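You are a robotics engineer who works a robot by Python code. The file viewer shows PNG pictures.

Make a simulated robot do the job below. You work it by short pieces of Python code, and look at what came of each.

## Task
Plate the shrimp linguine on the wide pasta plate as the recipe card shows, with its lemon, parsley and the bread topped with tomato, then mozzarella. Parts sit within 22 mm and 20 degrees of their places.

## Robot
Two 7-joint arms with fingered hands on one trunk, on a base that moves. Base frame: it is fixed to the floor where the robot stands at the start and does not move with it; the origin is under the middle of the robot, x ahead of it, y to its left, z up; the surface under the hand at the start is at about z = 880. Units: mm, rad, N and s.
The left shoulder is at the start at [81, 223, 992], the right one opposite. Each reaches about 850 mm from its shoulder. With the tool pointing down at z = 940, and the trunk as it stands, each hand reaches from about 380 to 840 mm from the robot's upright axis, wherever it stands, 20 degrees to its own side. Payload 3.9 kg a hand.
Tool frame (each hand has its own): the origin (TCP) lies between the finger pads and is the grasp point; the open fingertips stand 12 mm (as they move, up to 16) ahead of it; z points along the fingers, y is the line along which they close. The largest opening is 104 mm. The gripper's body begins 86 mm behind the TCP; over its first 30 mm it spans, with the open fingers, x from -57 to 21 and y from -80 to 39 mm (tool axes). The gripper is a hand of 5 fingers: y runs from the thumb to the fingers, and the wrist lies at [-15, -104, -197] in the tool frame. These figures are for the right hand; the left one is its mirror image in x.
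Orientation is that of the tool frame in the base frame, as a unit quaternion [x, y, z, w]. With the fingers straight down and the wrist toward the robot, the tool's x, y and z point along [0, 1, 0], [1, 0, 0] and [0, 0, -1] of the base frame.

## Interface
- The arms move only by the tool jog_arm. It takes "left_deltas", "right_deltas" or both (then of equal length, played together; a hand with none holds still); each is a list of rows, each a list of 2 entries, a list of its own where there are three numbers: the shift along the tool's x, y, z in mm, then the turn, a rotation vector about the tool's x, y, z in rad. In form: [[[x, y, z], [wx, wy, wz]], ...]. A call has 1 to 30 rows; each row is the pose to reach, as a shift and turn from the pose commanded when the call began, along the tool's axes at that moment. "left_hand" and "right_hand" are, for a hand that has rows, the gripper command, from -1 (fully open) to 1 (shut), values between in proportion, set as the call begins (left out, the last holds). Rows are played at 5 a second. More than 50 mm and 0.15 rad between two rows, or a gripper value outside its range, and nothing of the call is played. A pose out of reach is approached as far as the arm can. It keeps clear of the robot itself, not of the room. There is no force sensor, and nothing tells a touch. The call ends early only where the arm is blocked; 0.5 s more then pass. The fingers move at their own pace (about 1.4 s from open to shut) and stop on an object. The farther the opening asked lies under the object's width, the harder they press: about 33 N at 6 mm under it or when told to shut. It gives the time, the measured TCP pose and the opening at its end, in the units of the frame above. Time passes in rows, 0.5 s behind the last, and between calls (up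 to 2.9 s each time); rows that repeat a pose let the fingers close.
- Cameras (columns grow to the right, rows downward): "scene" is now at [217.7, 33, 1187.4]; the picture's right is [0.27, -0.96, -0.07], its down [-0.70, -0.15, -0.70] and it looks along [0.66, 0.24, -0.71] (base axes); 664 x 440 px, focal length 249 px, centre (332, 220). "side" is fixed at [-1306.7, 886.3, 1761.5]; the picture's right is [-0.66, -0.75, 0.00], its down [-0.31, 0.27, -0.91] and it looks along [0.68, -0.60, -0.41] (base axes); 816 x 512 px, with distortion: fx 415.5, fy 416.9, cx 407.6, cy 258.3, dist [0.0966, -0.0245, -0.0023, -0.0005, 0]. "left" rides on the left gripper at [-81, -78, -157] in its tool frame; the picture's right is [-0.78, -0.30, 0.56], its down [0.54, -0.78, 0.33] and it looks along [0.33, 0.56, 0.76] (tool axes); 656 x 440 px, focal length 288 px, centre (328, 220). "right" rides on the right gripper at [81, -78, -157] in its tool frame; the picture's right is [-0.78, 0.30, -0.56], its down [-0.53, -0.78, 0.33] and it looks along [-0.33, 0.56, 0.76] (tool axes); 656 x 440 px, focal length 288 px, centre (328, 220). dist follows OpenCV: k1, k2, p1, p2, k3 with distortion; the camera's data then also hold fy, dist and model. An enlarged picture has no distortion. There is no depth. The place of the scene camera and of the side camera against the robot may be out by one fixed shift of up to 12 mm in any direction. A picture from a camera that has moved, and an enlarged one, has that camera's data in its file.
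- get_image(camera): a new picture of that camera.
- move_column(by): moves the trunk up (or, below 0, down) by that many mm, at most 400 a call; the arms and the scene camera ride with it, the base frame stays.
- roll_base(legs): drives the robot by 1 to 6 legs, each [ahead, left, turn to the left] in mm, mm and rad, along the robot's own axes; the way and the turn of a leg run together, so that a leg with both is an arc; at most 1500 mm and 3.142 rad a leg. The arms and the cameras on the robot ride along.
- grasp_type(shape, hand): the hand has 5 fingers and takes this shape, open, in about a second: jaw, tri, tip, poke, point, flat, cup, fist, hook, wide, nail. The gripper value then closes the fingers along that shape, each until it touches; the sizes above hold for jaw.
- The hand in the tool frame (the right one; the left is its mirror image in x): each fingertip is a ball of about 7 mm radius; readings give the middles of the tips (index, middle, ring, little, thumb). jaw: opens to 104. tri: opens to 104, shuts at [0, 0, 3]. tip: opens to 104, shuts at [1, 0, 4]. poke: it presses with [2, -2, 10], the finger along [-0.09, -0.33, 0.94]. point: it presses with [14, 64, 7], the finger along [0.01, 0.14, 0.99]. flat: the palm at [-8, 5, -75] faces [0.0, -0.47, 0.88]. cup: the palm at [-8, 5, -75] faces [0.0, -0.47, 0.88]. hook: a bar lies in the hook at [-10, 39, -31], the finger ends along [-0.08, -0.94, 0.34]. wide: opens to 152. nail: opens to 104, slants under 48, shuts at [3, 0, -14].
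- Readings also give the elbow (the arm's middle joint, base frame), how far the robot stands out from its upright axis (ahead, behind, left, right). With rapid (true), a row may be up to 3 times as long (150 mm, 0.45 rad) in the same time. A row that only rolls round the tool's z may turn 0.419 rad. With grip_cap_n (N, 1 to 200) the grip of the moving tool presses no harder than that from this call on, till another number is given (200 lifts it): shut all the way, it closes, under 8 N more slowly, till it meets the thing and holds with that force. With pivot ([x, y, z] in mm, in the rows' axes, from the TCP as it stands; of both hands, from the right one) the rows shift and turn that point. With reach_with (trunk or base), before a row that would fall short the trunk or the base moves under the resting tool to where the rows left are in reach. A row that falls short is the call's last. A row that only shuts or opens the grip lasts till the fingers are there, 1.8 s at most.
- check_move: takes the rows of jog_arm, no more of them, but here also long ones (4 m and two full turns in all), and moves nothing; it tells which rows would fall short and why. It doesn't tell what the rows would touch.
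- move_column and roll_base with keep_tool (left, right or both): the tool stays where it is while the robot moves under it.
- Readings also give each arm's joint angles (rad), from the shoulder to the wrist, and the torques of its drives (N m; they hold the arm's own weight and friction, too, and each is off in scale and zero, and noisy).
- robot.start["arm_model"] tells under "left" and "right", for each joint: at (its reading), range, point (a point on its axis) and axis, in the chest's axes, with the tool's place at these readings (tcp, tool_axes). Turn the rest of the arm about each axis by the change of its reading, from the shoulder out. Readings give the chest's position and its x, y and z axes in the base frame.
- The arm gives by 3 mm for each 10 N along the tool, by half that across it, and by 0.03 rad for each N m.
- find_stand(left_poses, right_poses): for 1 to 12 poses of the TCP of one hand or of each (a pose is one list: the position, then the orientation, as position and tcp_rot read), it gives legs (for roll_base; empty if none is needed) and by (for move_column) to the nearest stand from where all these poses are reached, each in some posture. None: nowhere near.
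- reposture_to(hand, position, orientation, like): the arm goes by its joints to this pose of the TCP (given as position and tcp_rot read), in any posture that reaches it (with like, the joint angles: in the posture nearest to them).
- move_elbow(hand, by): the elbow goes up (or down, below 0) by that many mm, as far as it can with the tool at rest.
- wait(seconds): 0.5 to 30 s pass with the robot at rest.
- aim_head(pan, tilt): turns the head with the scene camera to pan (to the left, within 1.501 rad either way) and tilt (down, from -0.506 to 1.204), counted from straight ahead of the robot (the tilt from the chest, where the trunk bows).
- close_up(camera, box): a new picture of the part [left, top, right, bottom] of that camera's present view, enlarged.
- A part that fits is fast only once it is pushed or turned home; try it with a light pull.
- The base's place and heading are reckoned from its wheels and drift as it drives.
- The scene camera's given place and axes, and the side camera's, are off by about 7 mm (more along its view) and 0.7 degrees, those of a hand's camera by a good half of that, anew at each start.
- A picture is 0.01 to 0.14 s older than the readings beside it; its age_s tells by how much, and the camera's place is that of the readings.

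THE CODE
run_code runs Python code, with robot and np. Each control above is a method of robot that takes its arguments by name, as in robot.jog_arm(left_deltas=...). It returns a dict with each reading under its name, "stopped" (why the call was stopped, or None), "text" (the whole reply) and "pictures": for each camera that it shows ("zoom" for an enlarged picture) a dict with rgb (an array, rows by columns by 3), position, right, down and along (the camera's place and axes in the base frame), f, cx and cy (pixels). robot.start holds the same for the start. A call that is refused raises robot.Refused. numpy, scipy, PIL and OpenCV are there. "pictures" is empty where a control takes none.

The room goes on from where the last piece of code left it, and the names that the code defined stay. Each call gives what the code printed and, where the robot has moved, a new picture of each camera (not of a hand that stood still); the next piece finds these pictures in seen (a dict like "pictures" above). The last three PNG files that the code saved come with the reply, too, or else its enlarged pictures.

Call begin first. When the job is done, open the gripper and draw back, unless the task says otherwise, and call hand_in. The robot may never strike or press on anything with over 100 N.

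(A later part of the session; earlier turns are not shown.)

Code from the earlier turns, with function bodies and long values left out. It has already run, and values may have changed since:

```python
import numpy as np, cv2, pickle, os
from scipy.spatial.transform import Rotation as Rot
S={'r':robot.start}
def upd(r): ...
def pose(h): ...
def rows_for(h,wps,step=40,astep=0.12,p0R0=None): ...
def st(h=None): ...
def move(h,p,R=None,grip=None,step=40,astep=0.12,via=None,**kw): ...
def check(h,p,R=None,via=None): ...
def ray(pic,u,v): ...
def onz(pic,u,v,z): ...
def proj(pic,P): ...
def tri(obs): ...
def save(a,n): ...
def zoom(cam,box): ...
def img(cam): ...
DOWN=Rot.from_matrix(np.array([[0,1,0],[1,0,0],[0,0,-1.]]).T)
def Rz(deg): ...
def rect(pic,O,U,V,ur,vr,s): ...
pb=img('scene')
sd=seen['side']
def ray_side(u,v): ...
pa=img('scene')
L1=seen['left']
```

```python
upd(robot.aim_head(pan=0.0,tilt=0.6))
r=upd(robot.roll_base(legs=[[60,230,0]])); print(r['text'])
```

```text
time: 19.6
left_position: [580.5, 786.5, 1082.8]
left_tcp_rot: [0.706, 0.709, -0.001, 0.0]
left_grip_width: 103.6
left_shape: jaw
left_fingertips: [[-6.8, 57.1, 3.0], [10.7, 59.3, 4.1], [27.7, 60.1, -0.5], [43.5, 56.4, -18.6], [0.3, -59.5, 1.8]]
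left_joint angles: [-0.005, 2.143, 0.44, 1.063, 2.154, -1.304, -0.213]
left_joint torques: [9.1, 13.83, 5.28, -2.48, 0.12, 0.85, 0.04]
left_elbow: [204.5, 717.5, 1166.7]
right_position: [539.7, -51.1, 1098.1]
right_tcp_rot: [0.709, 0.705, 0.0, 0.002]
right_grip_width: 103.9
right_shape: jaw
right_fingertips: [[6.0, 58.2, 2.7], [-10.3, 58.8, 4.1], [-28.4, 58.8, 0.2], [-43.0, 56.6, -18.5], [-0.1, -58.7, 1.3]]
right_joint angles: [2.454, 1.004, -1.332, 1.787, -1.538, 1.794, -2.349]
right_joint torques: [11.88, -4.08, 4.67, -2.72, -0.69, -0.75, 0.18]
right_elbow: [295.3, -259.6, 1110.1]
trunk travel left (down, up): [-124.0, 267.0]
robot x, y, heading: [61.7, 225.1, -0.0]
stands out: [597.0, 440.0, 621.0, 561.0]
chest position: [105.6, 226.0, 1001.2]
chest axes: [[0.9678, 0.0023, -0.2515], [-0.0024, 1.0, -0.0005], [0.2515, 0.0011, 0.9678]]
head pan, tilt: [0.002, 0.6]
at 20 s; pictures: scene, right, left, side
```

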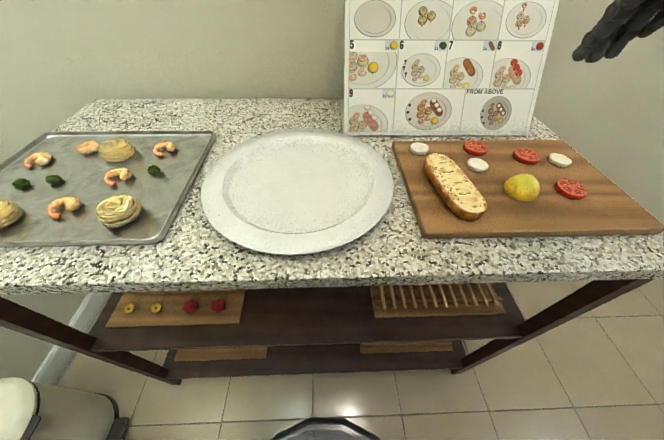

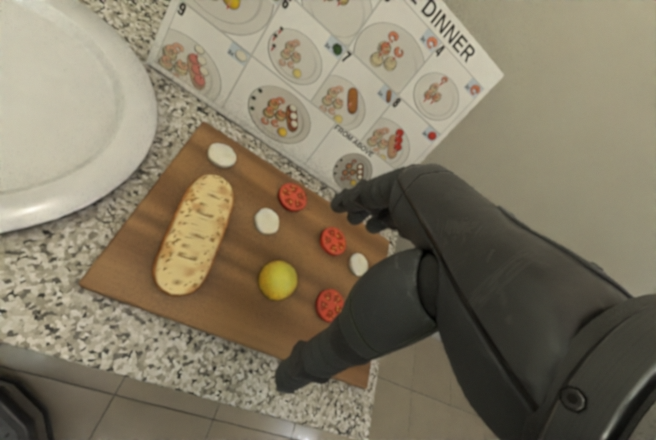

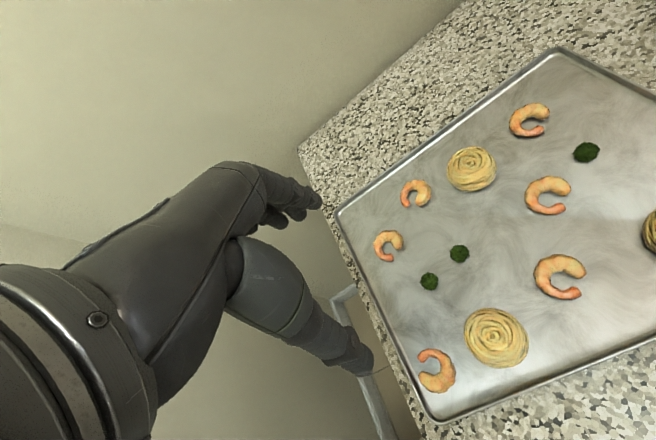

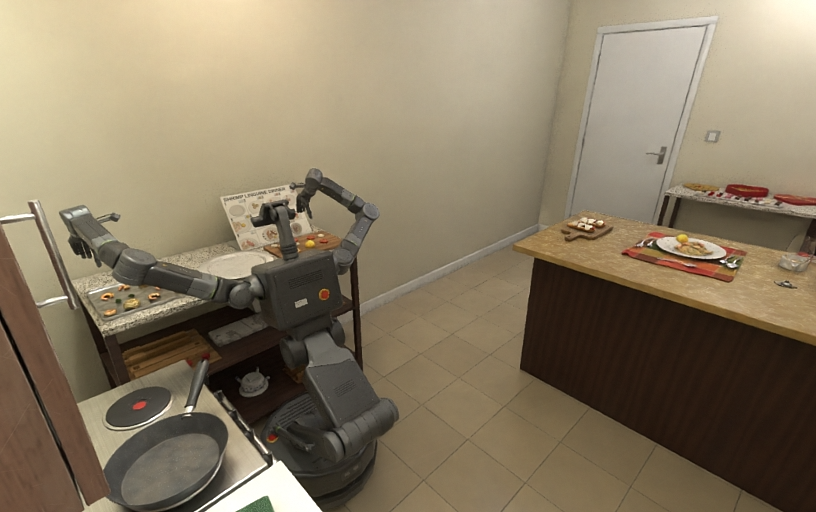

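```python
from scipy.optimize import least_squares
AM=robot.start['arm_model']
def chest():
    r=S['r']; return np.array(r['chest position']),np.array(r['chest axes']).T
def rodr(a,t):
    K=np.array([[0,-a[2],a[1]],[a[2],0,-a[0]],[-a[1],a[0],0]]);return np.eye(3)+np.sin(t)*K+(1-np.cos(t))*K@K
def fk(h,q,ch=None):
    m=AM[h];cp,cR=ch or chest()
    R=cR.copy();t=cp.copy();pts=[]
    for i in range(7):
        a=np.array(m['axis'][i]);a=a/np.linalg.norm(a);p=np.array(m['point'][i])
        pts.append(R@p+t)
        Ri=rodr(a,q[i]-m['at'][i]); t=t+R@(p-Ri@p); R=R@Ri
    return R@np.array(m['tcp'])+t,Rot.from_matrix(R@np.array(m['tool_axes']).T),np.array(pts)
def ik(h,p,R,q0,ch=None,w=0.5):
    rg=np.array(AM[h]['range']);lo,hi=rg[:,0]+0.05,rg[:,1]-0.05
    q0=np.clip(q0,lo+1e-3,hi-1e-3);ch=ch or chest()
    def f(q):
        pp,RR,_=fk(h,q,ch);return np.r_[pp-p,300*(R.inv()*RR).as_rotvec(),w*(q-q0)]
    s=least_squares(f,q0,bounds=(lo,hi),max_nfev=60)
    return s.x,np.linalg.norm(s.fun[:6])
for h in('left','right'):
    p,R,pts=fk(h,S['r'][h+'_joint angles']);print(p,R.as_quat(),pts[3]); st(h)
q0=np.array(S['r']['left_joint angles'])
for P in [(540,550,900),(705,565,900),(510,790,900),(700,780,900),(700,330,910),(620,280,930),(520,300,910)]:
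    out=[]
    for sg in(1,-1):
        q=q0.copy();last=None
        for yaw in range(0,181,10):
            q,e=ik('left',np.array(P),Rz(sg*yaw)*DOWN,q)
            if e>2:
                if last is None and yaw<60: continue
                break
            last=sg*yaw
        out.append(last)
    print(P,out)
```

```text
[ 579.49  782.9  1084.8 ] [ 0.71  0.71 -0.   -0.  ] [ 206.77  717.47 1166.59]
left [580.5, 786.5, 1082.8] [0.706, 0.709, -0.001, 0.0] w 103.6 J [-0.005, 2.143, 0.44, 1.063, 2.154, -1.304, -0.213] elb [204.5, 717.5, 1166.7]
stopped None t 19.6
[ 539.11  -56.   1099.31] [0.71 0.7  0.   0.  ] [ 297.05 -265.01 1108.06]
right [539.7, -51.1, 1098.1] [0.709, 0.705, 0.0, 0.002] w 103.9 J [2.454, 1.004, -1.332, 1.787, -1.538, 1.794, -2.349] elb [295.3, -259.6, 1110.1]
stopped None t 19.6
(540, 550, 900) [130, -180]
(705, 565, 900) [70, -80]
(510, 790, 900) [180, -100]
(700, 780, 900) [100, -30]
(700, 330, 910) [None, None]
(620, 280, 930) [None, -60]
(520, 300, 910) [None, -120]
at 20 s; pictures: none, as the robot has not moved
```

```python
rng=np.random.default_rng(0)
def allik(h,p,R,n=14):
    rg=np.array(AM[h]['range']);out=[]
    for i in range(n):
        q,e=ik(h,np.array(p,float),R,rng.uniform(rg[:,0],rg[:,1]),w=0.05)
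        if e<1: out.append(q)
    return out
import time;t0=time.time()
for P in [(700,330,910),(540,550,900)]:
  for yaw in (-90,-45,0,45,90):
    print(P,yaw)
    for q in allik('left',P,Rz(yaw)*DOWN,8): print('   ',q,fk('left',q)[2][3])
print(time.time()-t0)
```

```text
(700, 330, 910) -90
    [ 2.37  0.24 -2.52  0.91 -0.    1.24  1.71] [ 425.19  514.08 1145.52]
    [ 2.37 -0.29  2.52  0.91 -1.84 -1.6  -1.89] [ 422.3  364.4 1143.4]
    [ 2.33 -0.34  2.36  0.91 -1.7  -1.67 -1.91] [ 424.6   350.7  1130.48]
    [ 1.85  0.38 -1.15  0.91 -1.27  1.58  2.16] [ 453.63  551.17 1008.11]
(700, 330, 910) -45
    [ 1.46  0.25 -0.45  1.4   0.92 -1.75 -0.14] [447.68 520.81 895.71]
    [ 1.81  0.56 -1.17  1.4   1.47 -1.31  0.03] [429.79 606.11 996.53]
(700, 330, 910) 0
    [ 1.62  0.37 -0.88  1.55  0.77 -1.76  0.81] [449.44 552.56 941.81]
    [ 2.01  0.52 -1.48  1.55 -1.96  1.42 -2.1 ] [ 431.29  592.75 1049.16]
    [ 1.69  0.42 -0.99  1.55 -2.28  1.71 -2.27] [447.45 564.97 960.94]
(700, 330, 910) 45
    [ 2.59  0.02 -2.48  1.34 -1.21  1.21 -1.39] [ 390.26  442.49 1207.91]
    [ 1.93  0.27 -1.36  1.34 -2.19  1.95 -1.49] [ 461.5   515.84 1029.98]
(700, 330, 910) 90
    [ 2.21 -0.04 -2.01  0.79  1.66 -1.96  2.21] [ 449.17  415.87 1106.  ]
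    [ 2.21 -0.04 -2.01  0.79  1.66 -1.96  2.21] [ 449.17  415.87 1106.  ]
    [ 2.21 -0.04 -2.01  0.79  1.66 -1.96  2.21] [ 449.17  415.87 1106.  ]
    [ 2.21 -0.04 -2.01  0.79  1.66 -1.96  2.21] [ 449.17  415.87 1106.  ]
(540, 550, 900) -90
    [ 2.36 -0.24  1.95  1.57  1.29  1.96  0.42] [ 424.03  386.42 1150.42]
    [ 2.38 -0.23  1.99  1.57  1.27  1.93  0.43] [ 420.85  389.39 1157.01]
    [ 2.3   1.19 -1.87  1.58  2.34 -1.47 -1.19] [ 269.19  744.03 1050.92]
    [-0.21  2.52 -0.01  1.57  0.08  1.21  1.26] [ 278.85  638.92 1221.02]
    [ 2.48 -0.19  2.12  1.57  1.18  1.83  0.47] [ 407.57  403.43 1181.38]
(540, 550, 900) -45
    [ 2.02  1.39 -1.45  1.91 -1.27  1.23  2.89] [ 218.05  765.81 1010.24]
    [ 2.86  1.32 -2.42  1.91 -1.11  1.04  2.81] [ 203.27  760.91 1065.95]
    [ 2.47 -0.35  1.95  1.91  1.56  1.66  0.94] [ 399.18  351.73 1173.87]
    [ 1.03  0.93 -0.05  1.91  1.47 -1.83 -0.19] [295.23 708.83 866.33]
    [ 2.47 -0.35  1.95  1.91  1.56  1.66  0.94] [ 399.18  351.73 1173.87]
(540, 550, 900) 0
    [ 1.18  1.16 -0.4   2.16  1.19 -1.71  0.7 ] [263.3  744.48 924.3 ]
    [ 0.16  2.52 -0.06  2.16  1.84 -0.41  0.77] [ 187.27  639.43 1254.29]
    [ 0.07  2.05  0.3   2.16 -1.61  0.91 -2.27] [ 188.83  734.67 1143.12]
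    [ 1.05  0.91 -0.12  2.16  1.03 -1.96  0.57] [300.66 704.83 864.78]
    [ 0.09  2.08  0.27  2.16  1.55 -0.88  0.87] [ 187.54  730.63 1150.95]
(540, 550, 900) 45
    [ 1.92  1.12 -1.3   2.16  1.14 -1.96  1.64] [ 301.07  733.61 1013.5 ]
    [ 1.92  1.12 -1.3   2.16  1.14 -1.96  1.64] [ 301.07  733.61 1013.5 ]
    [ 1.96  1.12 -1.35  2.16  1.15 -1.94  1.65] [ 299.36  734.15 1018.4 ]
    [ 1.92  1.12 -1.3   2.16  1.14 -1.96  1.64] [ 301.07  733.61 1013.5 ]
    [ 1.92  1.12 -1.3   2.16  1.14 -1.96  1.64] [ 301.07  733.61 1013.5 ]
(540, 550, 900) 90
    [-0.35  2.52  0.61  1.91  1.79 -1.63  2.42] [ 310.65  629.44 1207.25]
    [ 2.65  0.75 -2.31  1.91 -1.46  1.8  -0.7 ] [ 321.57  658.5  1168.29]
    [ 2.69  0.72 -2.37  1.91 -1.43  1.76 -0.7 ] [ 318.82  652.23 1178.2 ]
    [-0.35  2.52  0.62  1.91 -1.36  1.63 -0.72] [ 310.78  629.42 1207.16]
    [-0.35  2.52  0.62  1.91 -1.36  1.63 -0.72] [ 310.78  629.42 1207.16]
    [ 2.49  0.83 -2.08  1.91 -1.55  1.96 -0.69] [ 332.44  677.26 1128.97]
10.035818338394165
at 20 s; pictures: none, as the robot has not moved
```

```python
VIEWS=[]
def snap(h,box=None):
    rr=robot.get_image(camera=h) if box is None else robot.close_up(camera=h,box=[int(b) for b in box])
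    p=dict(rr['pictures'][h if box is None else 'zoom'])
    p['cam']=h
    if h in('left','right'): p['tcp']=pose(h)
    return p
def top(pic,xr,yr,z,s=3,grid=None):
    # picture: up=+x, left=+y
    xs=xr[1]-(np.arange(int((xr[1]-xr[0])*s))+.5)/s; ys=yr[1]-(np.arange(int((yr[1]-yr[0])*s))+.5)/s
    G=np.stack(np.broadcast_arrays(xs[:,None],ys[None,:],z),-1)
    m=proj(pic,G).astype(np.float32)
    a=cv2.remap(np.ascontiguousarray(pic['rgb']),m[...,0]-0.5,m[...,1]-0.5,cv2.INTER_CUBIC)
    if grid:
        o=a.copy()
        for x in range(int(np.ceil(xr[0]/grid))*grid,int(xr[1])+1,grid):
            v=int(round((xr[1]-x)*s));cv2.line(o,(0,v),(a.shape[1],v),(0,255,255),1);cv2.putText(a,str(x),(2,v-2),0,0.4,(0,0,255),1);cv2.putText(o,str(x),(2,v-2),0,0.4,(0,0,255),1)
        for y in range(int(np.ceil(yr[0]/grid))*grid,int(yr[1])+1,grid):
            u=int(round((yr[1]-y)*s));cv2.line(o,(u,0),(u,a.shape[0]),(0,255,255),1);cv2.putText(a,str(y),(u+2,12),0,0.4,(0,0,255),1);cv2.putText(o,str(y),(u+2,12),0,0.4,(0,0,255),1)
        a=cv2.addWeighted(a,0.7,o,0.3,0)
    return a
VIEWS.append(snap('left'));VIEWS.append(snap('right'))
zt=snap('left',[326,40,656,430])
save(top(zt,(450,790),(470,850),898,2.6,50),'a.png')
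z=zoom('scene',[0,120,220,260])
save(z['rgb'],'b.png')
```

```text
at 20 s; pictures: a.png, b.png
```

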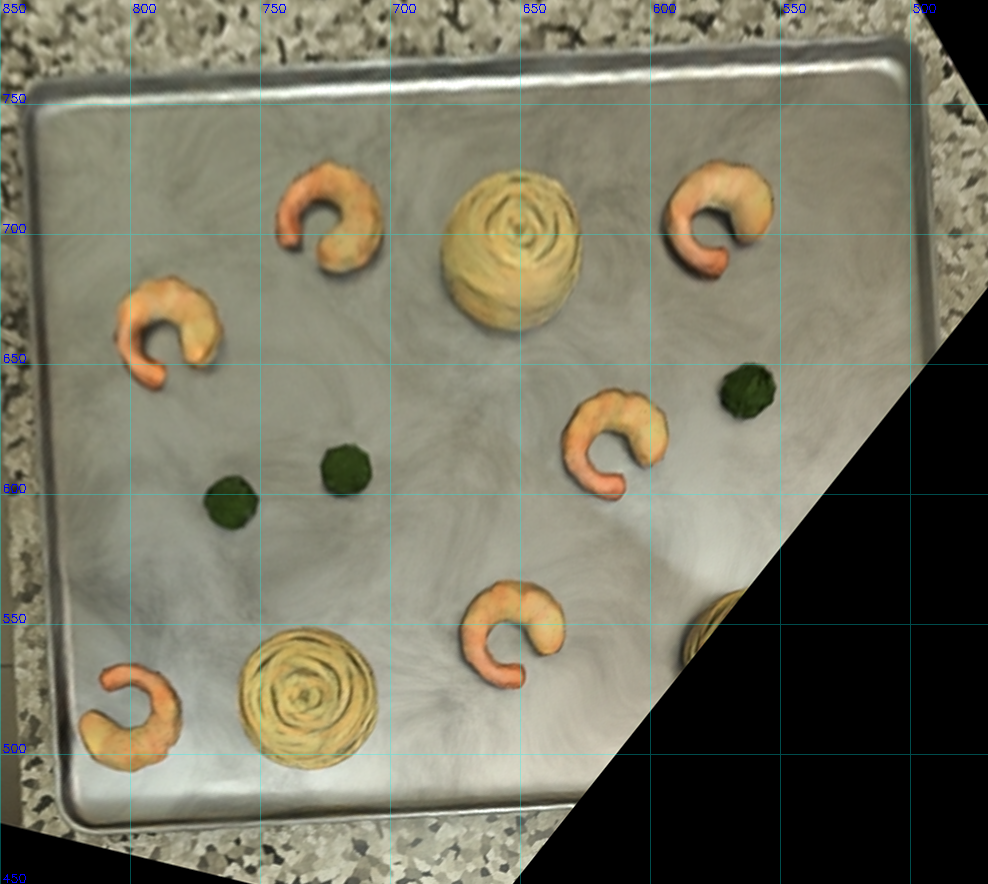

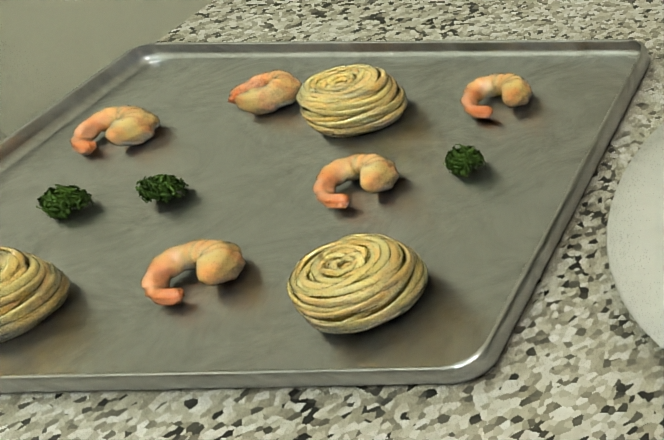

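```python
def yawrange(h,P,qs,Rb=DOWN):
    q0,e=ik(h,np.array(P,float),Rb,np.array(qs))
    out=[];qq=[]
    for sg in(-1,1):
        q=q0.copy();last=None;ql=None
        for yaw in range(0,181,10):
            q,e=ik(h,np.array(P,float),Rz(sg*yaw)*Rb,q)
            if e>2: break
            last=sg*yaw;ql=q
        out.append(last);qq.append(ql)
    return out,q0,qq
for qs in ([2.2,0.7,-1.6,1.6,1.4,-1.5,0.9],[2.2,0.7,-1.6,1.6,-1.7,1.5,-2.2]):
  print(qs)
  for P in [(540,550,900),(705,570,900),(514,800,900),(663,785,900),(700,330,910),(620,280,930),(520,300,910),(520,600,1100)]:
    o,q,qq=yawrange('left',P,qs);print(P,o,q,qq)
```

```text
[2.2, 0.7, -1.6, 1.6, 1.4, -1.5, 0.9]
(540, 550, 900) [-180, 130] [ 2.19  1.38 -1.59  2.16  1.36 -1.35  0.81] [array([ 2.5 ,  0.64, -2.42,  1.33,  2.44, -1.96, -2.73]), array([ 2.55,  0.65, -2.32,  1.61,  2.01, -1.96,  2.94])]
(705, 570, 900) [-90, 120] [ 2.07  1.   -1.61  1.5   1.38 -1.19  0.54] [array([ 1.98,  0.51, -1.38,  0.29,  2.02, -1.87, -1.63]), array([ 2.19,  0.28, -2.28,  0.64,  1.76, -1.96,  2.22])]
(514, 800, 900) [-90, 130] [ 2.23  1.67 -1.6   1.61  1.59 -1.3  -0.07] [array([ 2.38,  1.13, -2.21,  0.67,  2.41, -1.96, -1.95]), array([ 2.68,  1.06, -2.51,  1.38,  1.51, -1.96,  2.31])]
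(663, 785, 900) [-40, 120] [ 2.05  1.22 -1.53  1.12  1.6  -1.18 -0.11] [array([ 2.  ,  0.96, -1.41,  0.47,  1.94, -1.54, -1.14]), array([ 2.04,  0.66, -1.68,  0.54,  1.01, -1.94,  1.8 ])]
(700, 330, 910) [-110, 100] [ 2.1   0.52 -1.61  1.55  1.25 -1.34  1.07] [array([ 1.93,  0.2 , -1.26,  0.54,  2.01, -1.8 , -1.44]), array([ 2.23, -0.16, -2.28,  0.6 ,  1.93, -1.96,  2.24])]
(620, 280, 930) [-150, 110] [ 2.18  0.48 -1.58  1.8   1.29 -1.49  1.32] [array([ 2.1 ,  0.12, -1.71,  0.71,  2.45, -1.96, -1.86]), array([ 2.44, -0.2 , -2.37,  0.91,  2.32, -1.96,  2.62])]
(520, 300, 910) [-180, 120] [ 2.21  0.61 -1.55  2.19  1.32 -1.59  1.58] [array([ 2.11,  0.32, -1.65,  1.33,  2.42, -1.96, -1.99]), array([ 2.68, -0.09, -2.42,  1.46,  2.58, -1.73,  2.95])]
(520, 600, 1100) [-100, 50] [ 2.5   1.2  -1.37  1.72  1.62 -1.8   0.52] [array([ 2.87,  0.82, -2.43,  1.01,  2.8 , -1.96, -1.51]), array([ 2.91,  0.99, -1.96,  1.75,  1.54, -1.96,  1.37])]
[2.2, 0.7, -1.6, 1.6, -1.7, 1.5, -2.2]
(540, 550, 900) [-20, 180] [ 2.19  1.37 -1.6   2.16 -1.78  1.35 -2.33] [array([ 2.17,  1.42, -1.58,  2.07, -1.57,  1.22, -2.8 ]), array([ 2.52,  0.62, -2.47,  1.33, -0.68,  1.94,  0.39])]
(705, 570, 900) [-10, 120] [ 2.08  1.   -1.62  1.49 -1.76  1.18 -2.6 ] [array([ 2.06,  1.01, -1.58,  1.45, -1.65,  1.15, -2.85]), array([ 2.19,  0.27, -2.28,  0.63, -1.38,  1.96, -0.92])]
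(514, 800, 900) [None, None] [ 1.19  1.76 -0.73  1.77 -1.57  1.12 -2.95] [None, None]
(663, 785, 900) [None, None] [ 2.44  1.26 -2.09  1.36 -1.57  1.02 -2.95] [None, None]
(700, 330, 910) [-30, 100] [ 2.11  0.52 -1.63  1.55 -1.88  1.33 -2.07] [array([ 2.03,  0.6 , -1.52,  1.49, -1.66,  1.15, -2.73]), array([ 2.23, -0.16, -2.28,  0.6 , -1.21,  1.96, -0.9 ])]
(620, 280, 930) [-50, 110] [ 2.19  0.48 -1.59  1.8  -1.85  1.48 -1.82] [array([ 2.03,  0.62, -1.42,  1.69, -1.52,  1.18, -2.9 ]), array([ 2.44, -0.2 , -2.38,  0.91, -0.82,  1.96, -0.53])]
(520, 300, 910) [-60, 180] [ 2.22  0.61 -1.56  2.19 -1.82  1.58 -1.56] [array([ 2.02,  0.82, -1.41,  2.06, -1.45,  1.14, -2.9 ]), array([ 2.43,  0.2 , -2.19,  1.33, -0.38,  1.77,  0.83])]
(520, 600, 1100) [-20, 50] [ 2.51  1.2  -1.37  1.72 -1.52  1.8  -2.62] [array([ 2.11,  1.15, -0.86,  1.62, -1.49,  1.9 , -2.95]), array([ 2.91,  0.99, -1.96,  1.75, -1.6 ,  1.96, -1.77])]
at 20 s; pictures: none, as the robot has not moved
```

```python
r=move('left',[560,680,1120],DOWN); st('left')
VIEWS.append(snap('left'))
try:
    r=upd(robot.reposture_to(hand='left',position=[560,600,1120],orientation=DOWN.as_quat().tolist(),like=[2.5,1.1,-1.4,1.6,1.62,-1.75,0.5]))
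    st('left')
    VIEWS.append(snap('left'))
except robot.Refused as e: print('refused',e)
```

```text
left [558.4, 677.0, 1116.5] [0.705, 0.709, -0.002, 0.0] w 103.6 J [0.173, 2.215, 0.442, 1.388, 2.119, -1.311, 0.113] elb [175.2, 705.8, 1191.8]
stopped None t 20.8
refused it found no way there; nothing moved
at 21 s; pictures: scene, left, side
```

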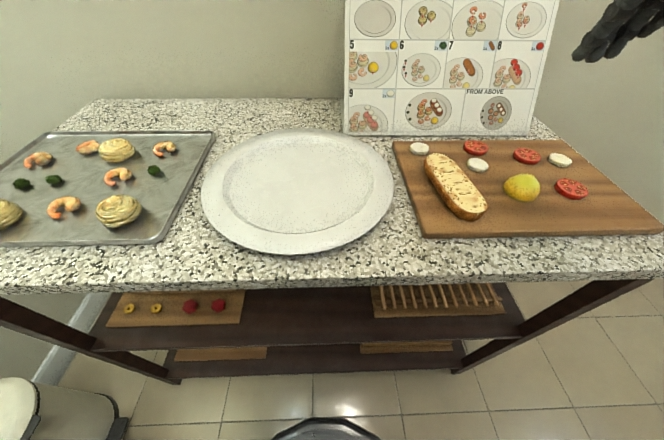

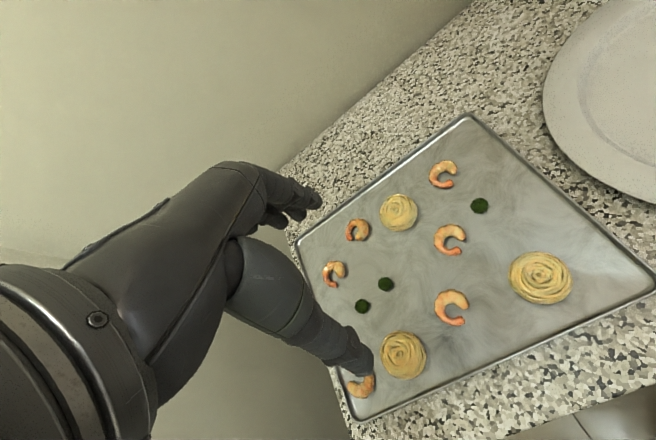

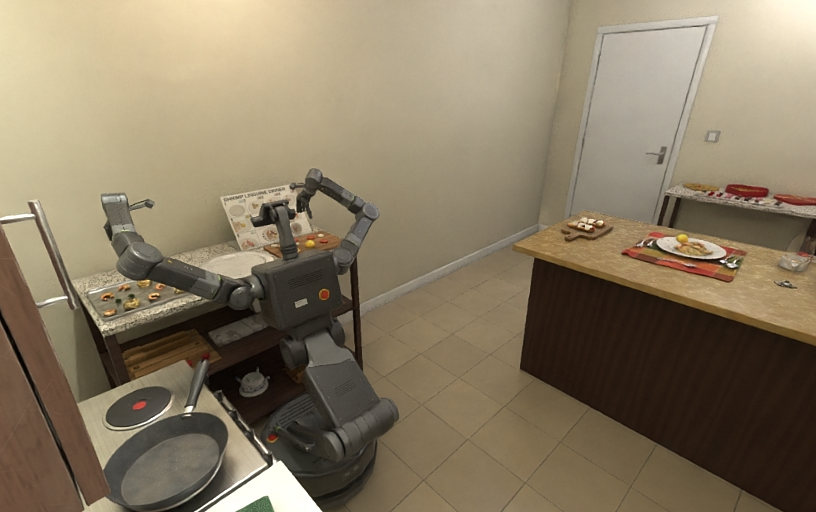

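```python
qn=np.array(S['r']['left_joint angles'])
for P in [(480,800,1060),(450,800,1080),(500,760,1080),(560,600,1120)]:
    print(P)
    q=qn.copy()
    for q1 in np.arange(0.2,2.6,0.3):
        def f(x):
            qq=np.r_[q1,x];pp,RR,_=fk('left',qq);return np.r_[pp-P,300*(DOWN.inv()*RR).as_rotvec()]
        q[2]-=q1-q[0]
        s=least_squares(f,q[1:]);q=np.r_[q1,s.x];print('  ',q,np.linalg.norm(s.fun).round(1),fk('left',q)[2][3])
```

```text
(480, 800, 1060)
   [ 0.2   1.71  0.8   1.39  1.66 -1.68 -0.09] 0.0 [ 159.02  769.56 1050.21]
   [ 0.5   1.78  0.38  1.39  1.77 -1.58 -0.1 ] 0.0 [ 141.26  765.39 1071.59]
   [ 0.8   1.85 -0.    1.46  1.86 -1.47 -0.1 ] 15.1 [ 112.26  761.68 1080.07]
   [ 1.1   1.58 -0.    1.52  1.57 -1.72 -0.05] 26.4 [ 152.5   774.5  1010.12]
   [ 1.4   1.3  -0.    1.47  1.25 -2.01 -0.11] 16.1 [228.9  763.19 975.41]
   [ 1.7   1.36 -0.38  1.39  1.33 -1.96 -0.11] 0.0 [ 220.55  765.65 1001.62]
   [ 2.    1.44 -0.8   1.39  1.45 -1.86 -0.09] 0.0 [ 196.98  769.71 1016.69]
   [ 2.3   1.46 -1.15  1.39  1.51 -1.81 -0.08] 0.0 [ 186.38  770.6  1024.75]
(450, 800, 1080)
   [ 0.2   1.68  0.93  1.4   1.62 -1.81 -0.08] 0.0 [ 156.7   770.65 1044.49]
   [ 0.5   1.73  0.56  1.4   1.69 -1.75 -0.09] 0.0 [ 143.49  768.83 1056.22]
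   [ 0.8   1.93 -0.    1.42  1.94 -1.51 -0.14] 4.6 [  99.5   753.52 1101.07]
   [ 1.1   1.68 -0.    1.51  1.66 -1.73 -0.06] 22.7 [ 129.11  772.57 1030.81]
   [ 1.4   1.4  -0.    1.5   1.36 -2.02 -0.08] 20.0 [201.32 769.85 987.87]
   [ 1.7   1.31 -0.21  1.4   1.25 -2.12 -0.13] 0.0 [ 232.39  762.54 1001.13]
   [ 2.    1.43 -0.68  1.4   1.43 -1.98 -0.09] 0.0 [ 195.39  769.87 1017.98]
   [ 2.3   1.47 -1.04  1.4   1.49 -1.93 -0.09] 0.0 [ 183.1   770.97 1025.3 ]
(500, 760, 1080)
   [ 0.2   1.82  0.72  1.43  1.76 -1.6   0.02] 0.0 [ 161.96  761.25 1084.72]
   [ 0.5   2.08  0.08  1.43  2.11 -1.31 -0.09] 0.0 [ 121.8   731.24 1154.85]
   [ 0.8   1.9  -0.    1.58  1.9  -1.4   0.01] 33.7 [ 104.04  756.67 1093.6 ]
   [ 1.1   1.59 -0.    1.63  1.6  -1.68  0.07] 47.4 [ 151.49  774.48 1011.01]
   [ 1.4   1.26 -0.    1.59  1.27 -2.01  0.02] 35.2 [241.93 758.98 969.52]
   [ 1.7   1.09 -0.13  1.43  1.05 -2.19 -0.08] 0.0 [297.09 736.61 993.3 ]
   [ 2.    1.33 -0.73  1.43  1.4  -1.93  0.02] 0.0 [ 230.44  761.66 1023.55]
   [ 2.3   1.38 -1.12  1.43  1.5  -1.84  0.03] 0.0 [ 210.37  764.88 1037.64]
(560, 600, 1120)
   [ 0.2   2.34  0.41  1.54  2.2  -1.21  0.27] 0.0 [ 173.08  675.57 1225.74]
   [ 0.5   2.51 -0.    1.75  2.45 -0.93  0.14] 50.7 [  96.98  638.82 1254.53]
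   [ 0.8   2.13 -0.    1.94  2.05 -1.08  0.35] 106.4 [  68.79  724.13 1151.62]
   [ 1.1   1.52 -0.    1.99  1.6  -1.52  0.45] 126.2 [167.17 774.19 997.14]
   [ 1.4   0.94 -0.    1.9   1.14 -2.07  0.37] 99.4 [326.72 711.83 931.2 ]
   [ 1.7   0.57 -0.    1.68  0.65 -2.42  0.11] 35.2 [417.89 625.43 978.23]
   [ 2.    0.9  -0.6   1.54  1.21 -2.12  0.39] 0.0 [ 348.43  697.03 1045.97]
   [ 2.3   1.05 -1.1   1.54  1.47 -1.89  0.45] 0.0 [ 296.85  722.32 1082.51]
at 21 s; pictures: none, as the robot has not moved
```

```python
r=move('left',[490,830,1060],DOWN); st('left')
VIEWS.append(snap('left'))
try:
    r=upd(robot.reposture_to(hand='left',position=[490,830,1060],orientation=DOWN.as_quat().tolist(),like=[2.3,1.48,-1.2,1.3,1.55,-1.8,-0.15]))
    st('left')
    VIEWS.append(snap('left'))
except robot.Refused as e: print('refused',e)
```

```text
left [493.5, 833.3, 1061.1] [0.708, 0.706, 0.001, -0.001] w 103.6 J [0.408, 1.916, 0.271, 1.218, 1.944, -1.454, -0.251] elb [141.9, 755.5, 1107.0]
stopped None t 22.4
left [489.9, 830.6, 1060.0] [0.708, 0.706, 0.001, -0.001] w 103.6 J [2.744, 1.429, -1.698, 1.255, 1.564, -1.726, -0.183] elb [182.2, 767.1, 1043.2]
stopped None t 28.0
at 28 s; pictures: scene, left, side
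```

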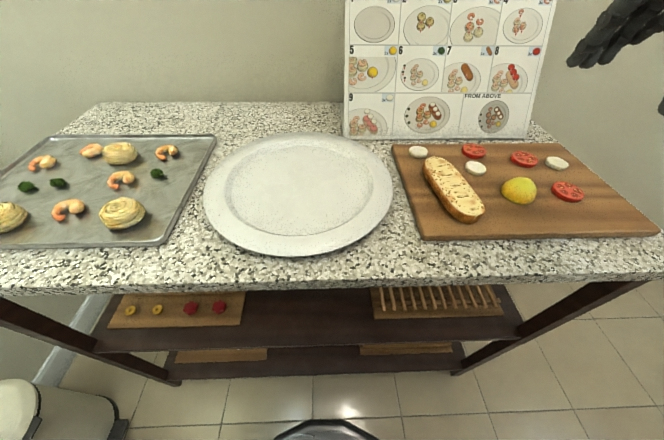

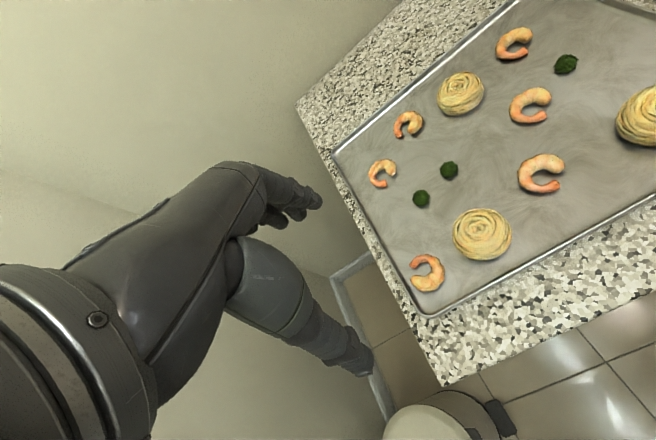

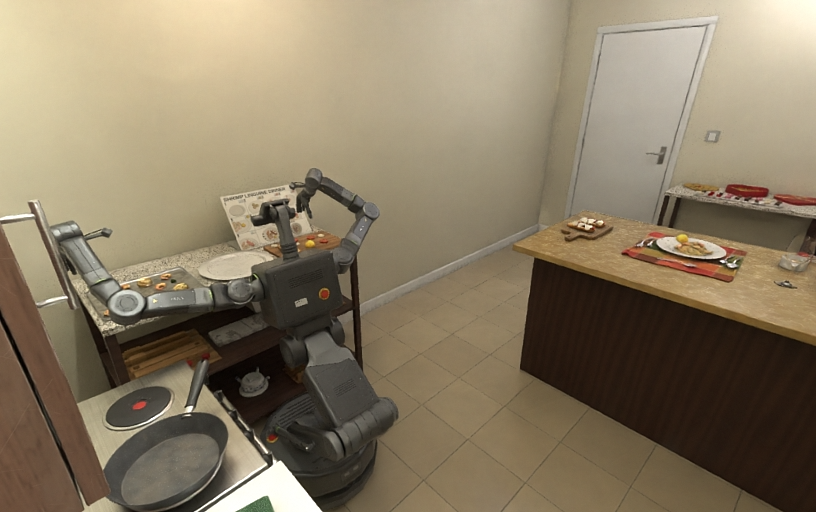

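```python
plan=[((580,680,1040),0),((600,600,1040),45),((620,560,1040),-45),((560,480,1060),0),((600,400,1060),-40),((580,360,1080),0),((560,380,1060),40),((600,300,1040),-70)]
for P,y in plan:
    r=move('left',P,Rz(y)*DOWN); upd(robot.wait(seconds=0.5)); st('left')
    VIEWS.append(snap('left'))
    if r['stopped']: break
ims=[v['rgb'] for v in VIEWS[-8:]]
save(np.vstack([np.hstack(ims[0:2]),np.hstack(ims[2:4])]),'a.png');save(np.vstack([np.hstack(ims[4:6]),np.hstack(ims[6:8])]),'b.png')
```

```text
left [583.3, 681.8, 1042.1] [0.707, 0.707, -0.001, -0.001] w 103.6 J [2.576, 1.246, -1.7, 1.511, 1.606, -1.539, 0.262] elb [234.8, 751.1, 1072.1]
stopped None t 30.0
left [597.3, 595.9, 1039.2] [0.381, 0.924, -0.001, 0.004] w 103.6 J [2.578, 0.972, -1.792, 1.677, 1.37, -1.819, 1.325] elb [290.7, 710.5, 1124.7]
stopped None t 32.6
left [619.9, 562.2, 1039.6] [0.924, 0.384, -0.003, -0.003] w 103.6 J [2.358, 1.018, -1.566, 1.328, 2.0, -1.492, -0.372] elb [305.2, 719.3, 1085.8]
stopped None t 36.3
left [561.5, 479.1, 1060.3] [0.708, 0.706, 0.0, 0.002] w 103.6 J [2.604, 0.979, -1.655, 1.84, 1.649, -1.567, 0.853] elb [286.9, 711.5, 1130.2]
stopped None t 38.8
left [599.7, 401.0, 1059.3] [0.906, 0.423, 0.0, 0.001] w 103.6 J [2.384, 0.824, -1.513, 1.599, 1.883, -1.374, 0.168] elb [340.2, 676.6, 1120.4]
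stopped None t 41.0
left [581.4, 359.9, 1079.6] [0.707, 0.707, 0.0, -0.002] w 103.6 J [2.615, 0.637, -1.679, 1.703, 1.682, -1.534, 1.056] elb [340.5, 629.1, 1186.2]
stopped None t 44.0
left [556.7, 379.7, 1061.0] [0.424, 0.905, 0.0, 0.0] w 103.6 J [2.717, 0.513, -1.831, 1.738, 1.716, -1.808, 1.742] elb [331.6, 598.0, 1215.9]
stopped None t 46.1
left [600.2, 301.6, 1037.5] [0.985, 0.174, 0.001, 0.0] w 103.6 J [2.265, 0.592, -1.44, 1.44, 2.075, -1.351, -0.264] elb [398.6, 618.5, 1110.2]
stopped None t 50.3
at 50 s; pictures: scene, left, side, a.png, b.png
```

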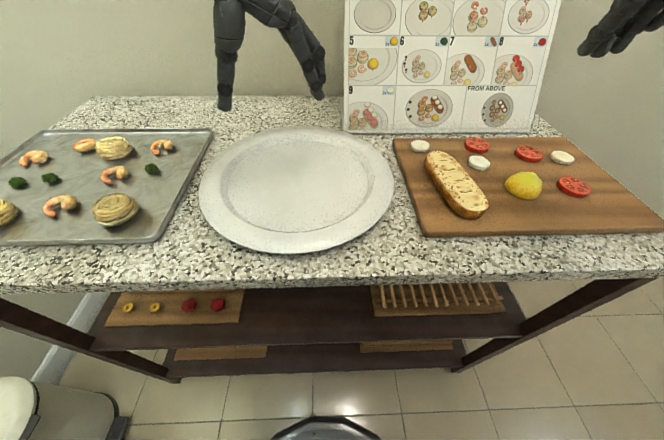

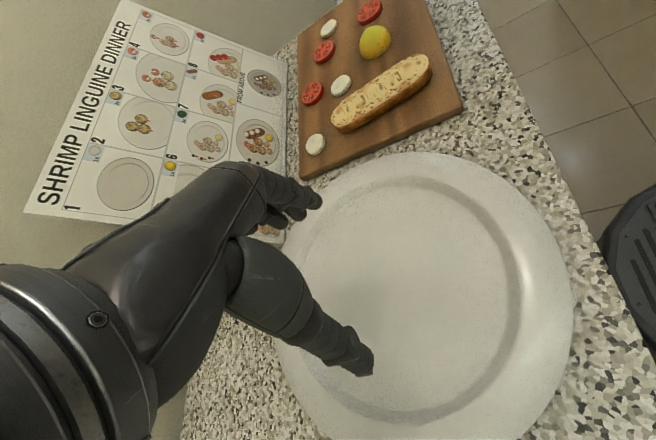

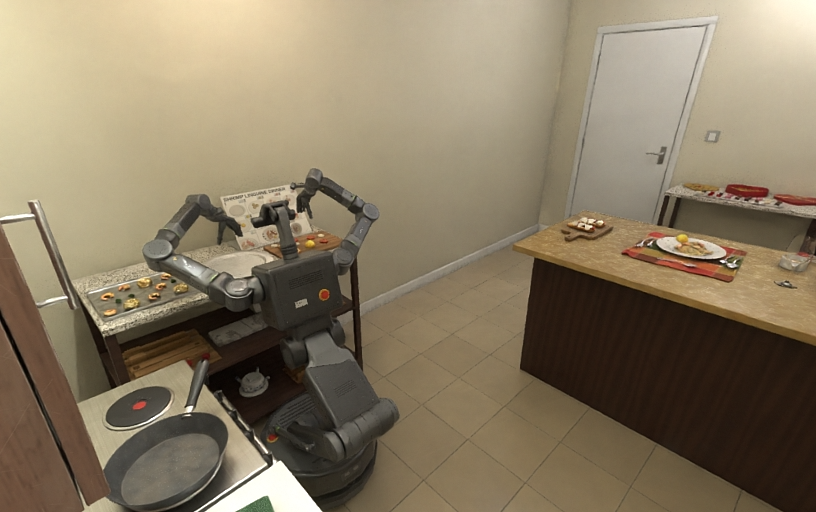

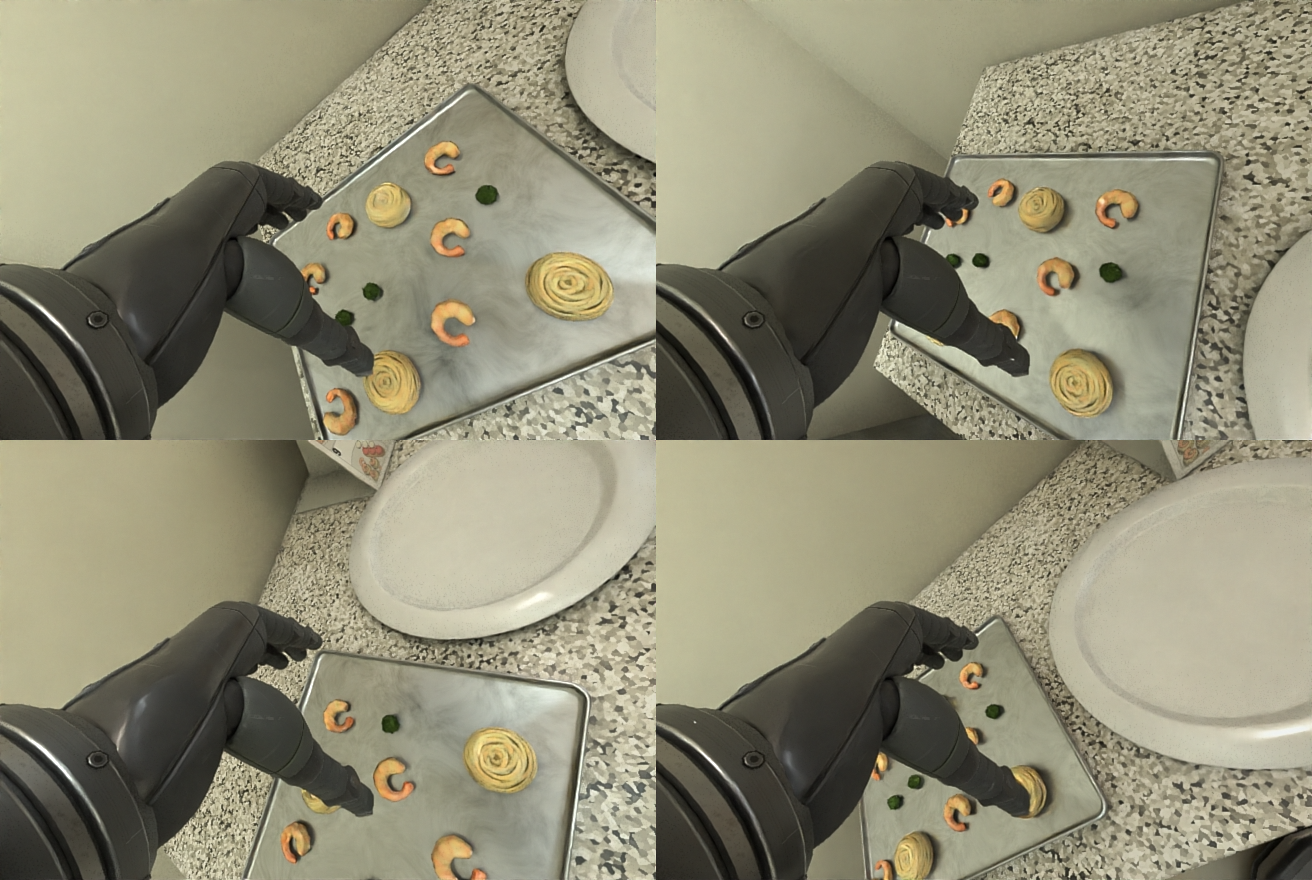

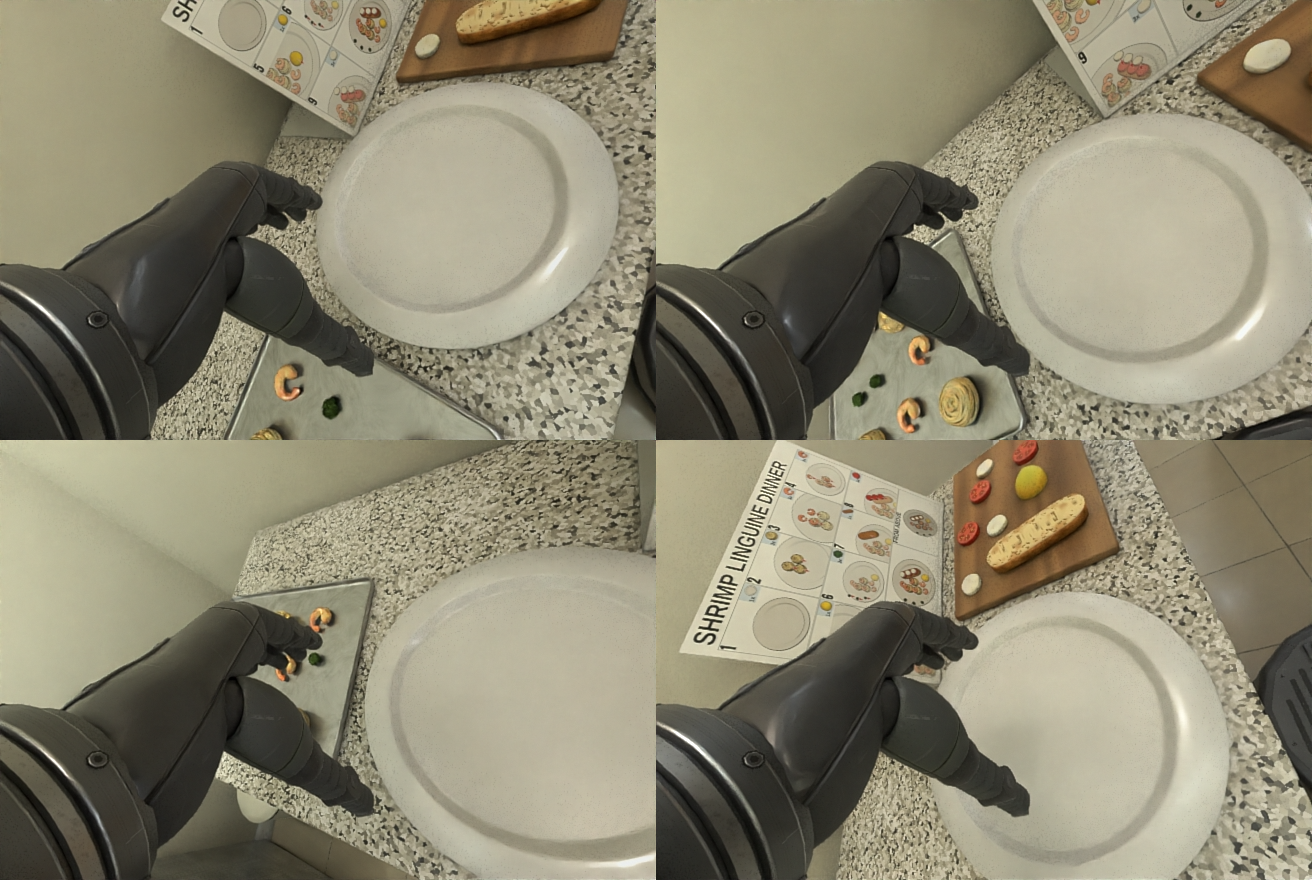

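```python
r=move('left',[560,620,1060],DOWN); upd(robot.wait(seconds=0.5)); VIEWS.append(snap('left'))
qr=S['r']['right_joint angles']
for P in [(600,-85,910),(690,-170,910),(700,50,910),(600,40,910),(620,200,930),(690,260,930),(560,210,930)]:
    o,q,qq=yawrange('right',P,qr);print(P,o,q)
    o,q,qq=yawrange('right',P,[2.2,0.7,-1.6,1.6,1.4,-1.5,0.9]);print('    alt',o,q)
```

```text
(600, -85, 910) [-140, 20] [ 2.1   1.19 -1.51  1.96 -1.81  1.36 -2.35]
    alt [-140, 150] [ 2.17  1.19 -1.6   1.96  1.34 -1.33  0.8 ]
(690, -170, 910) [-120, 0] [ 2.04  1.09 -1.51  1.47 -1.75  1.24 -2.73]
    alt [-120, 80] [ 2.1   1.09 -1.59  1.47  1.42 -1.21  0.41]
(700, 50, 910) [-110, 30] [ 2.04  0.69 -1.52  1.6  -1.91  1.36 -2.2 ]
    alt [-110, 110] [ 2.1   0.69 -1.61  1.6   1.27 -1.31  0.96]
(600, 40, 910) [-150, 40] [ 2.08  0.88 -1.49  2.01 -1.89  1.48 -2.01]
    alt [-130, 180] [ 2.16  0.88 -1.59  2.01  1.28 -1.43  1.15]
(620, 200, 930) [-100, 50] [ 2.12  0.39 -1.51  1.74 -1.9   1.56 -1.8 ]
    alt [-100, 150] [ 2.18  0.39 -1.58  1.74  1.29 -1.5   1.36]
(690, 260, 930) [-60, 40] [ 2.11  0.14 -1.55  1.31 -1.91  1.46 -1.95]
    alt [-60, 100] [ 2.15  0.14 -1.61  1.31  1.28 -1.42  1.2 ]
(560, 210, 930) [-130, 60] [ 2.16  0.39 -1.49  1.93 -1.85  1.64 -1.63]
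    alt [-120, 180] [ 2.22  0.4  -1.56  1.93  1.33 -1.58  1.53]
at 54 s; pictures: scene, left, side
```

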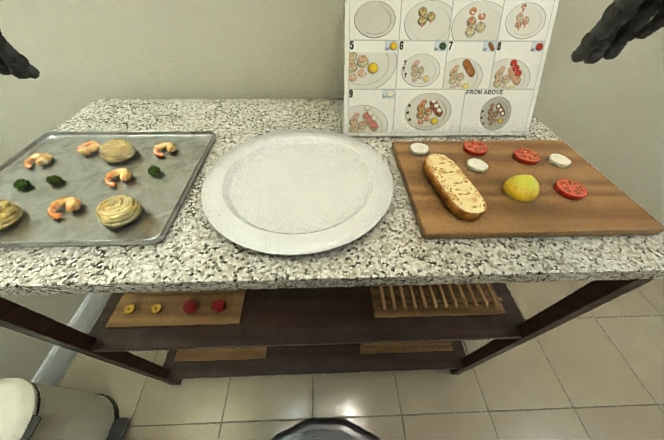

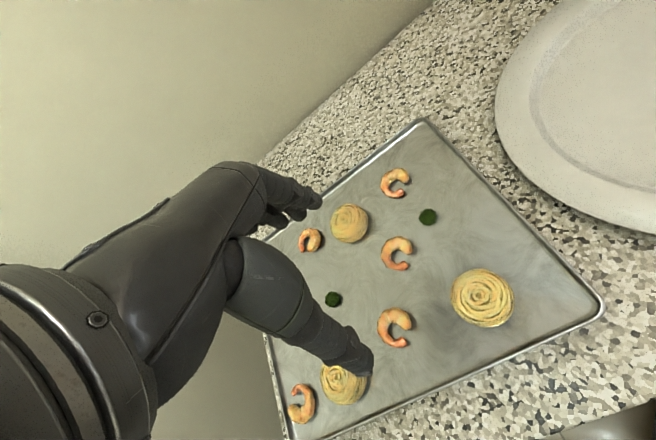

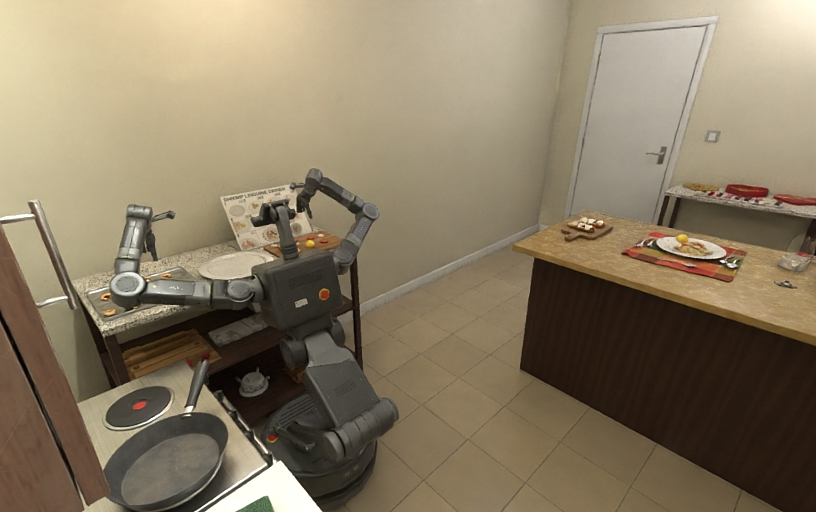

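```python
plan=[((560,-120,1050),0),((600,-60,1040),-40),((560,0,1040),15),((600,40,1030),-70),((560,100,1060),0),((580,160,1050),-40),((600,-30,1040),0)]
n=0
for P,y in plan:
    rr=robot.check_move(right_deltas=rows_for('right',[(P,Rz(y)*DOWN)],100,0.3))
    if 'every row is in reach' not in rr['text']: print(P,y,rr['text']); continue
    r=move('right',P,Rz(y)*DOWN); upd(robot.wait(seconds=0.5)); st('right')
    VIEWS.append(snap('right'));n+=1
    if r['stopped']: break
ims=[v['rgb'] for v in VIEWS[-6:]]
save(np.vstack([np.hstack(ims[0:2]),np.hstack(ims[2:4]),np.hstack(ims[4:6])]),'a.png')
```

```text
right [560.8, -119.1, 1050.5] [0.705, 0.709, 0.001, 0.001] w 103.9 J [2.325, 1.169, -1.333, 1.787, -1.604, 1.682, -2.532] elb [269.1, -292.4, 1065.9]
stopped None t 56.4
right [598.5, -59.7, 1039.3] [0.907, 0.42, -0.002, -0.001] w 103.9 J [2.466, 0.838, -1.634, 1.723, -1.747, 1.894, -1.703] elb [330.5, -226.3, 1131.7]
stopped None t 58.6
right [559.6, 0.3, 1042.4] [0.609, 0.793, 0.0, 0.001] w 103.9 J [2.421, 0.998, -1.485, 1.874, -1.473, 1.513, -2.477] elb [301.5, -259.9, 1104.6]
stopped None t 61.4
right [602.2, 38.5, 1027.4] [0.985, 0.174, 0.0, -0.001] w 103.9 J [2.639, 0.401, -2.005, 1.513, -1.393, 1.922, -1.073] elb [361.5, -106.6, 1212.7]
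stopped None t 65.6
right [559.7, 99.9, 1061.2] [0.708, 0.706, 0.0, 0.0] w 103.9 J [2.656, 0.668, -1.721, 1.831, -1.442, 1.499, -1.99] elb [329.4, -184.8, 1186.8]
stopped None t 68.6
right [577.1, 163.1, 1049.5] [0.905, 0.426, 0.0, 0.0] w 103.9 J [2.677, 0.251, -1.852, 1.553, -1.377, 1.761, -1.328] elb [355.3, -59.0, 1229.8]
stopped None t 70.8
right [600.4, -30.8, 1038.1] [0.708, 0.707, 0.0, 0.0] w 103.9 J [2.627, 0.942, -1.822, 1.765, -1.51, 1.431, -2.332] elb [290.9, -252.0, 1136.3]
stopped None t 73.2
at 73 s; pictures: scene, right, side, a.png
```

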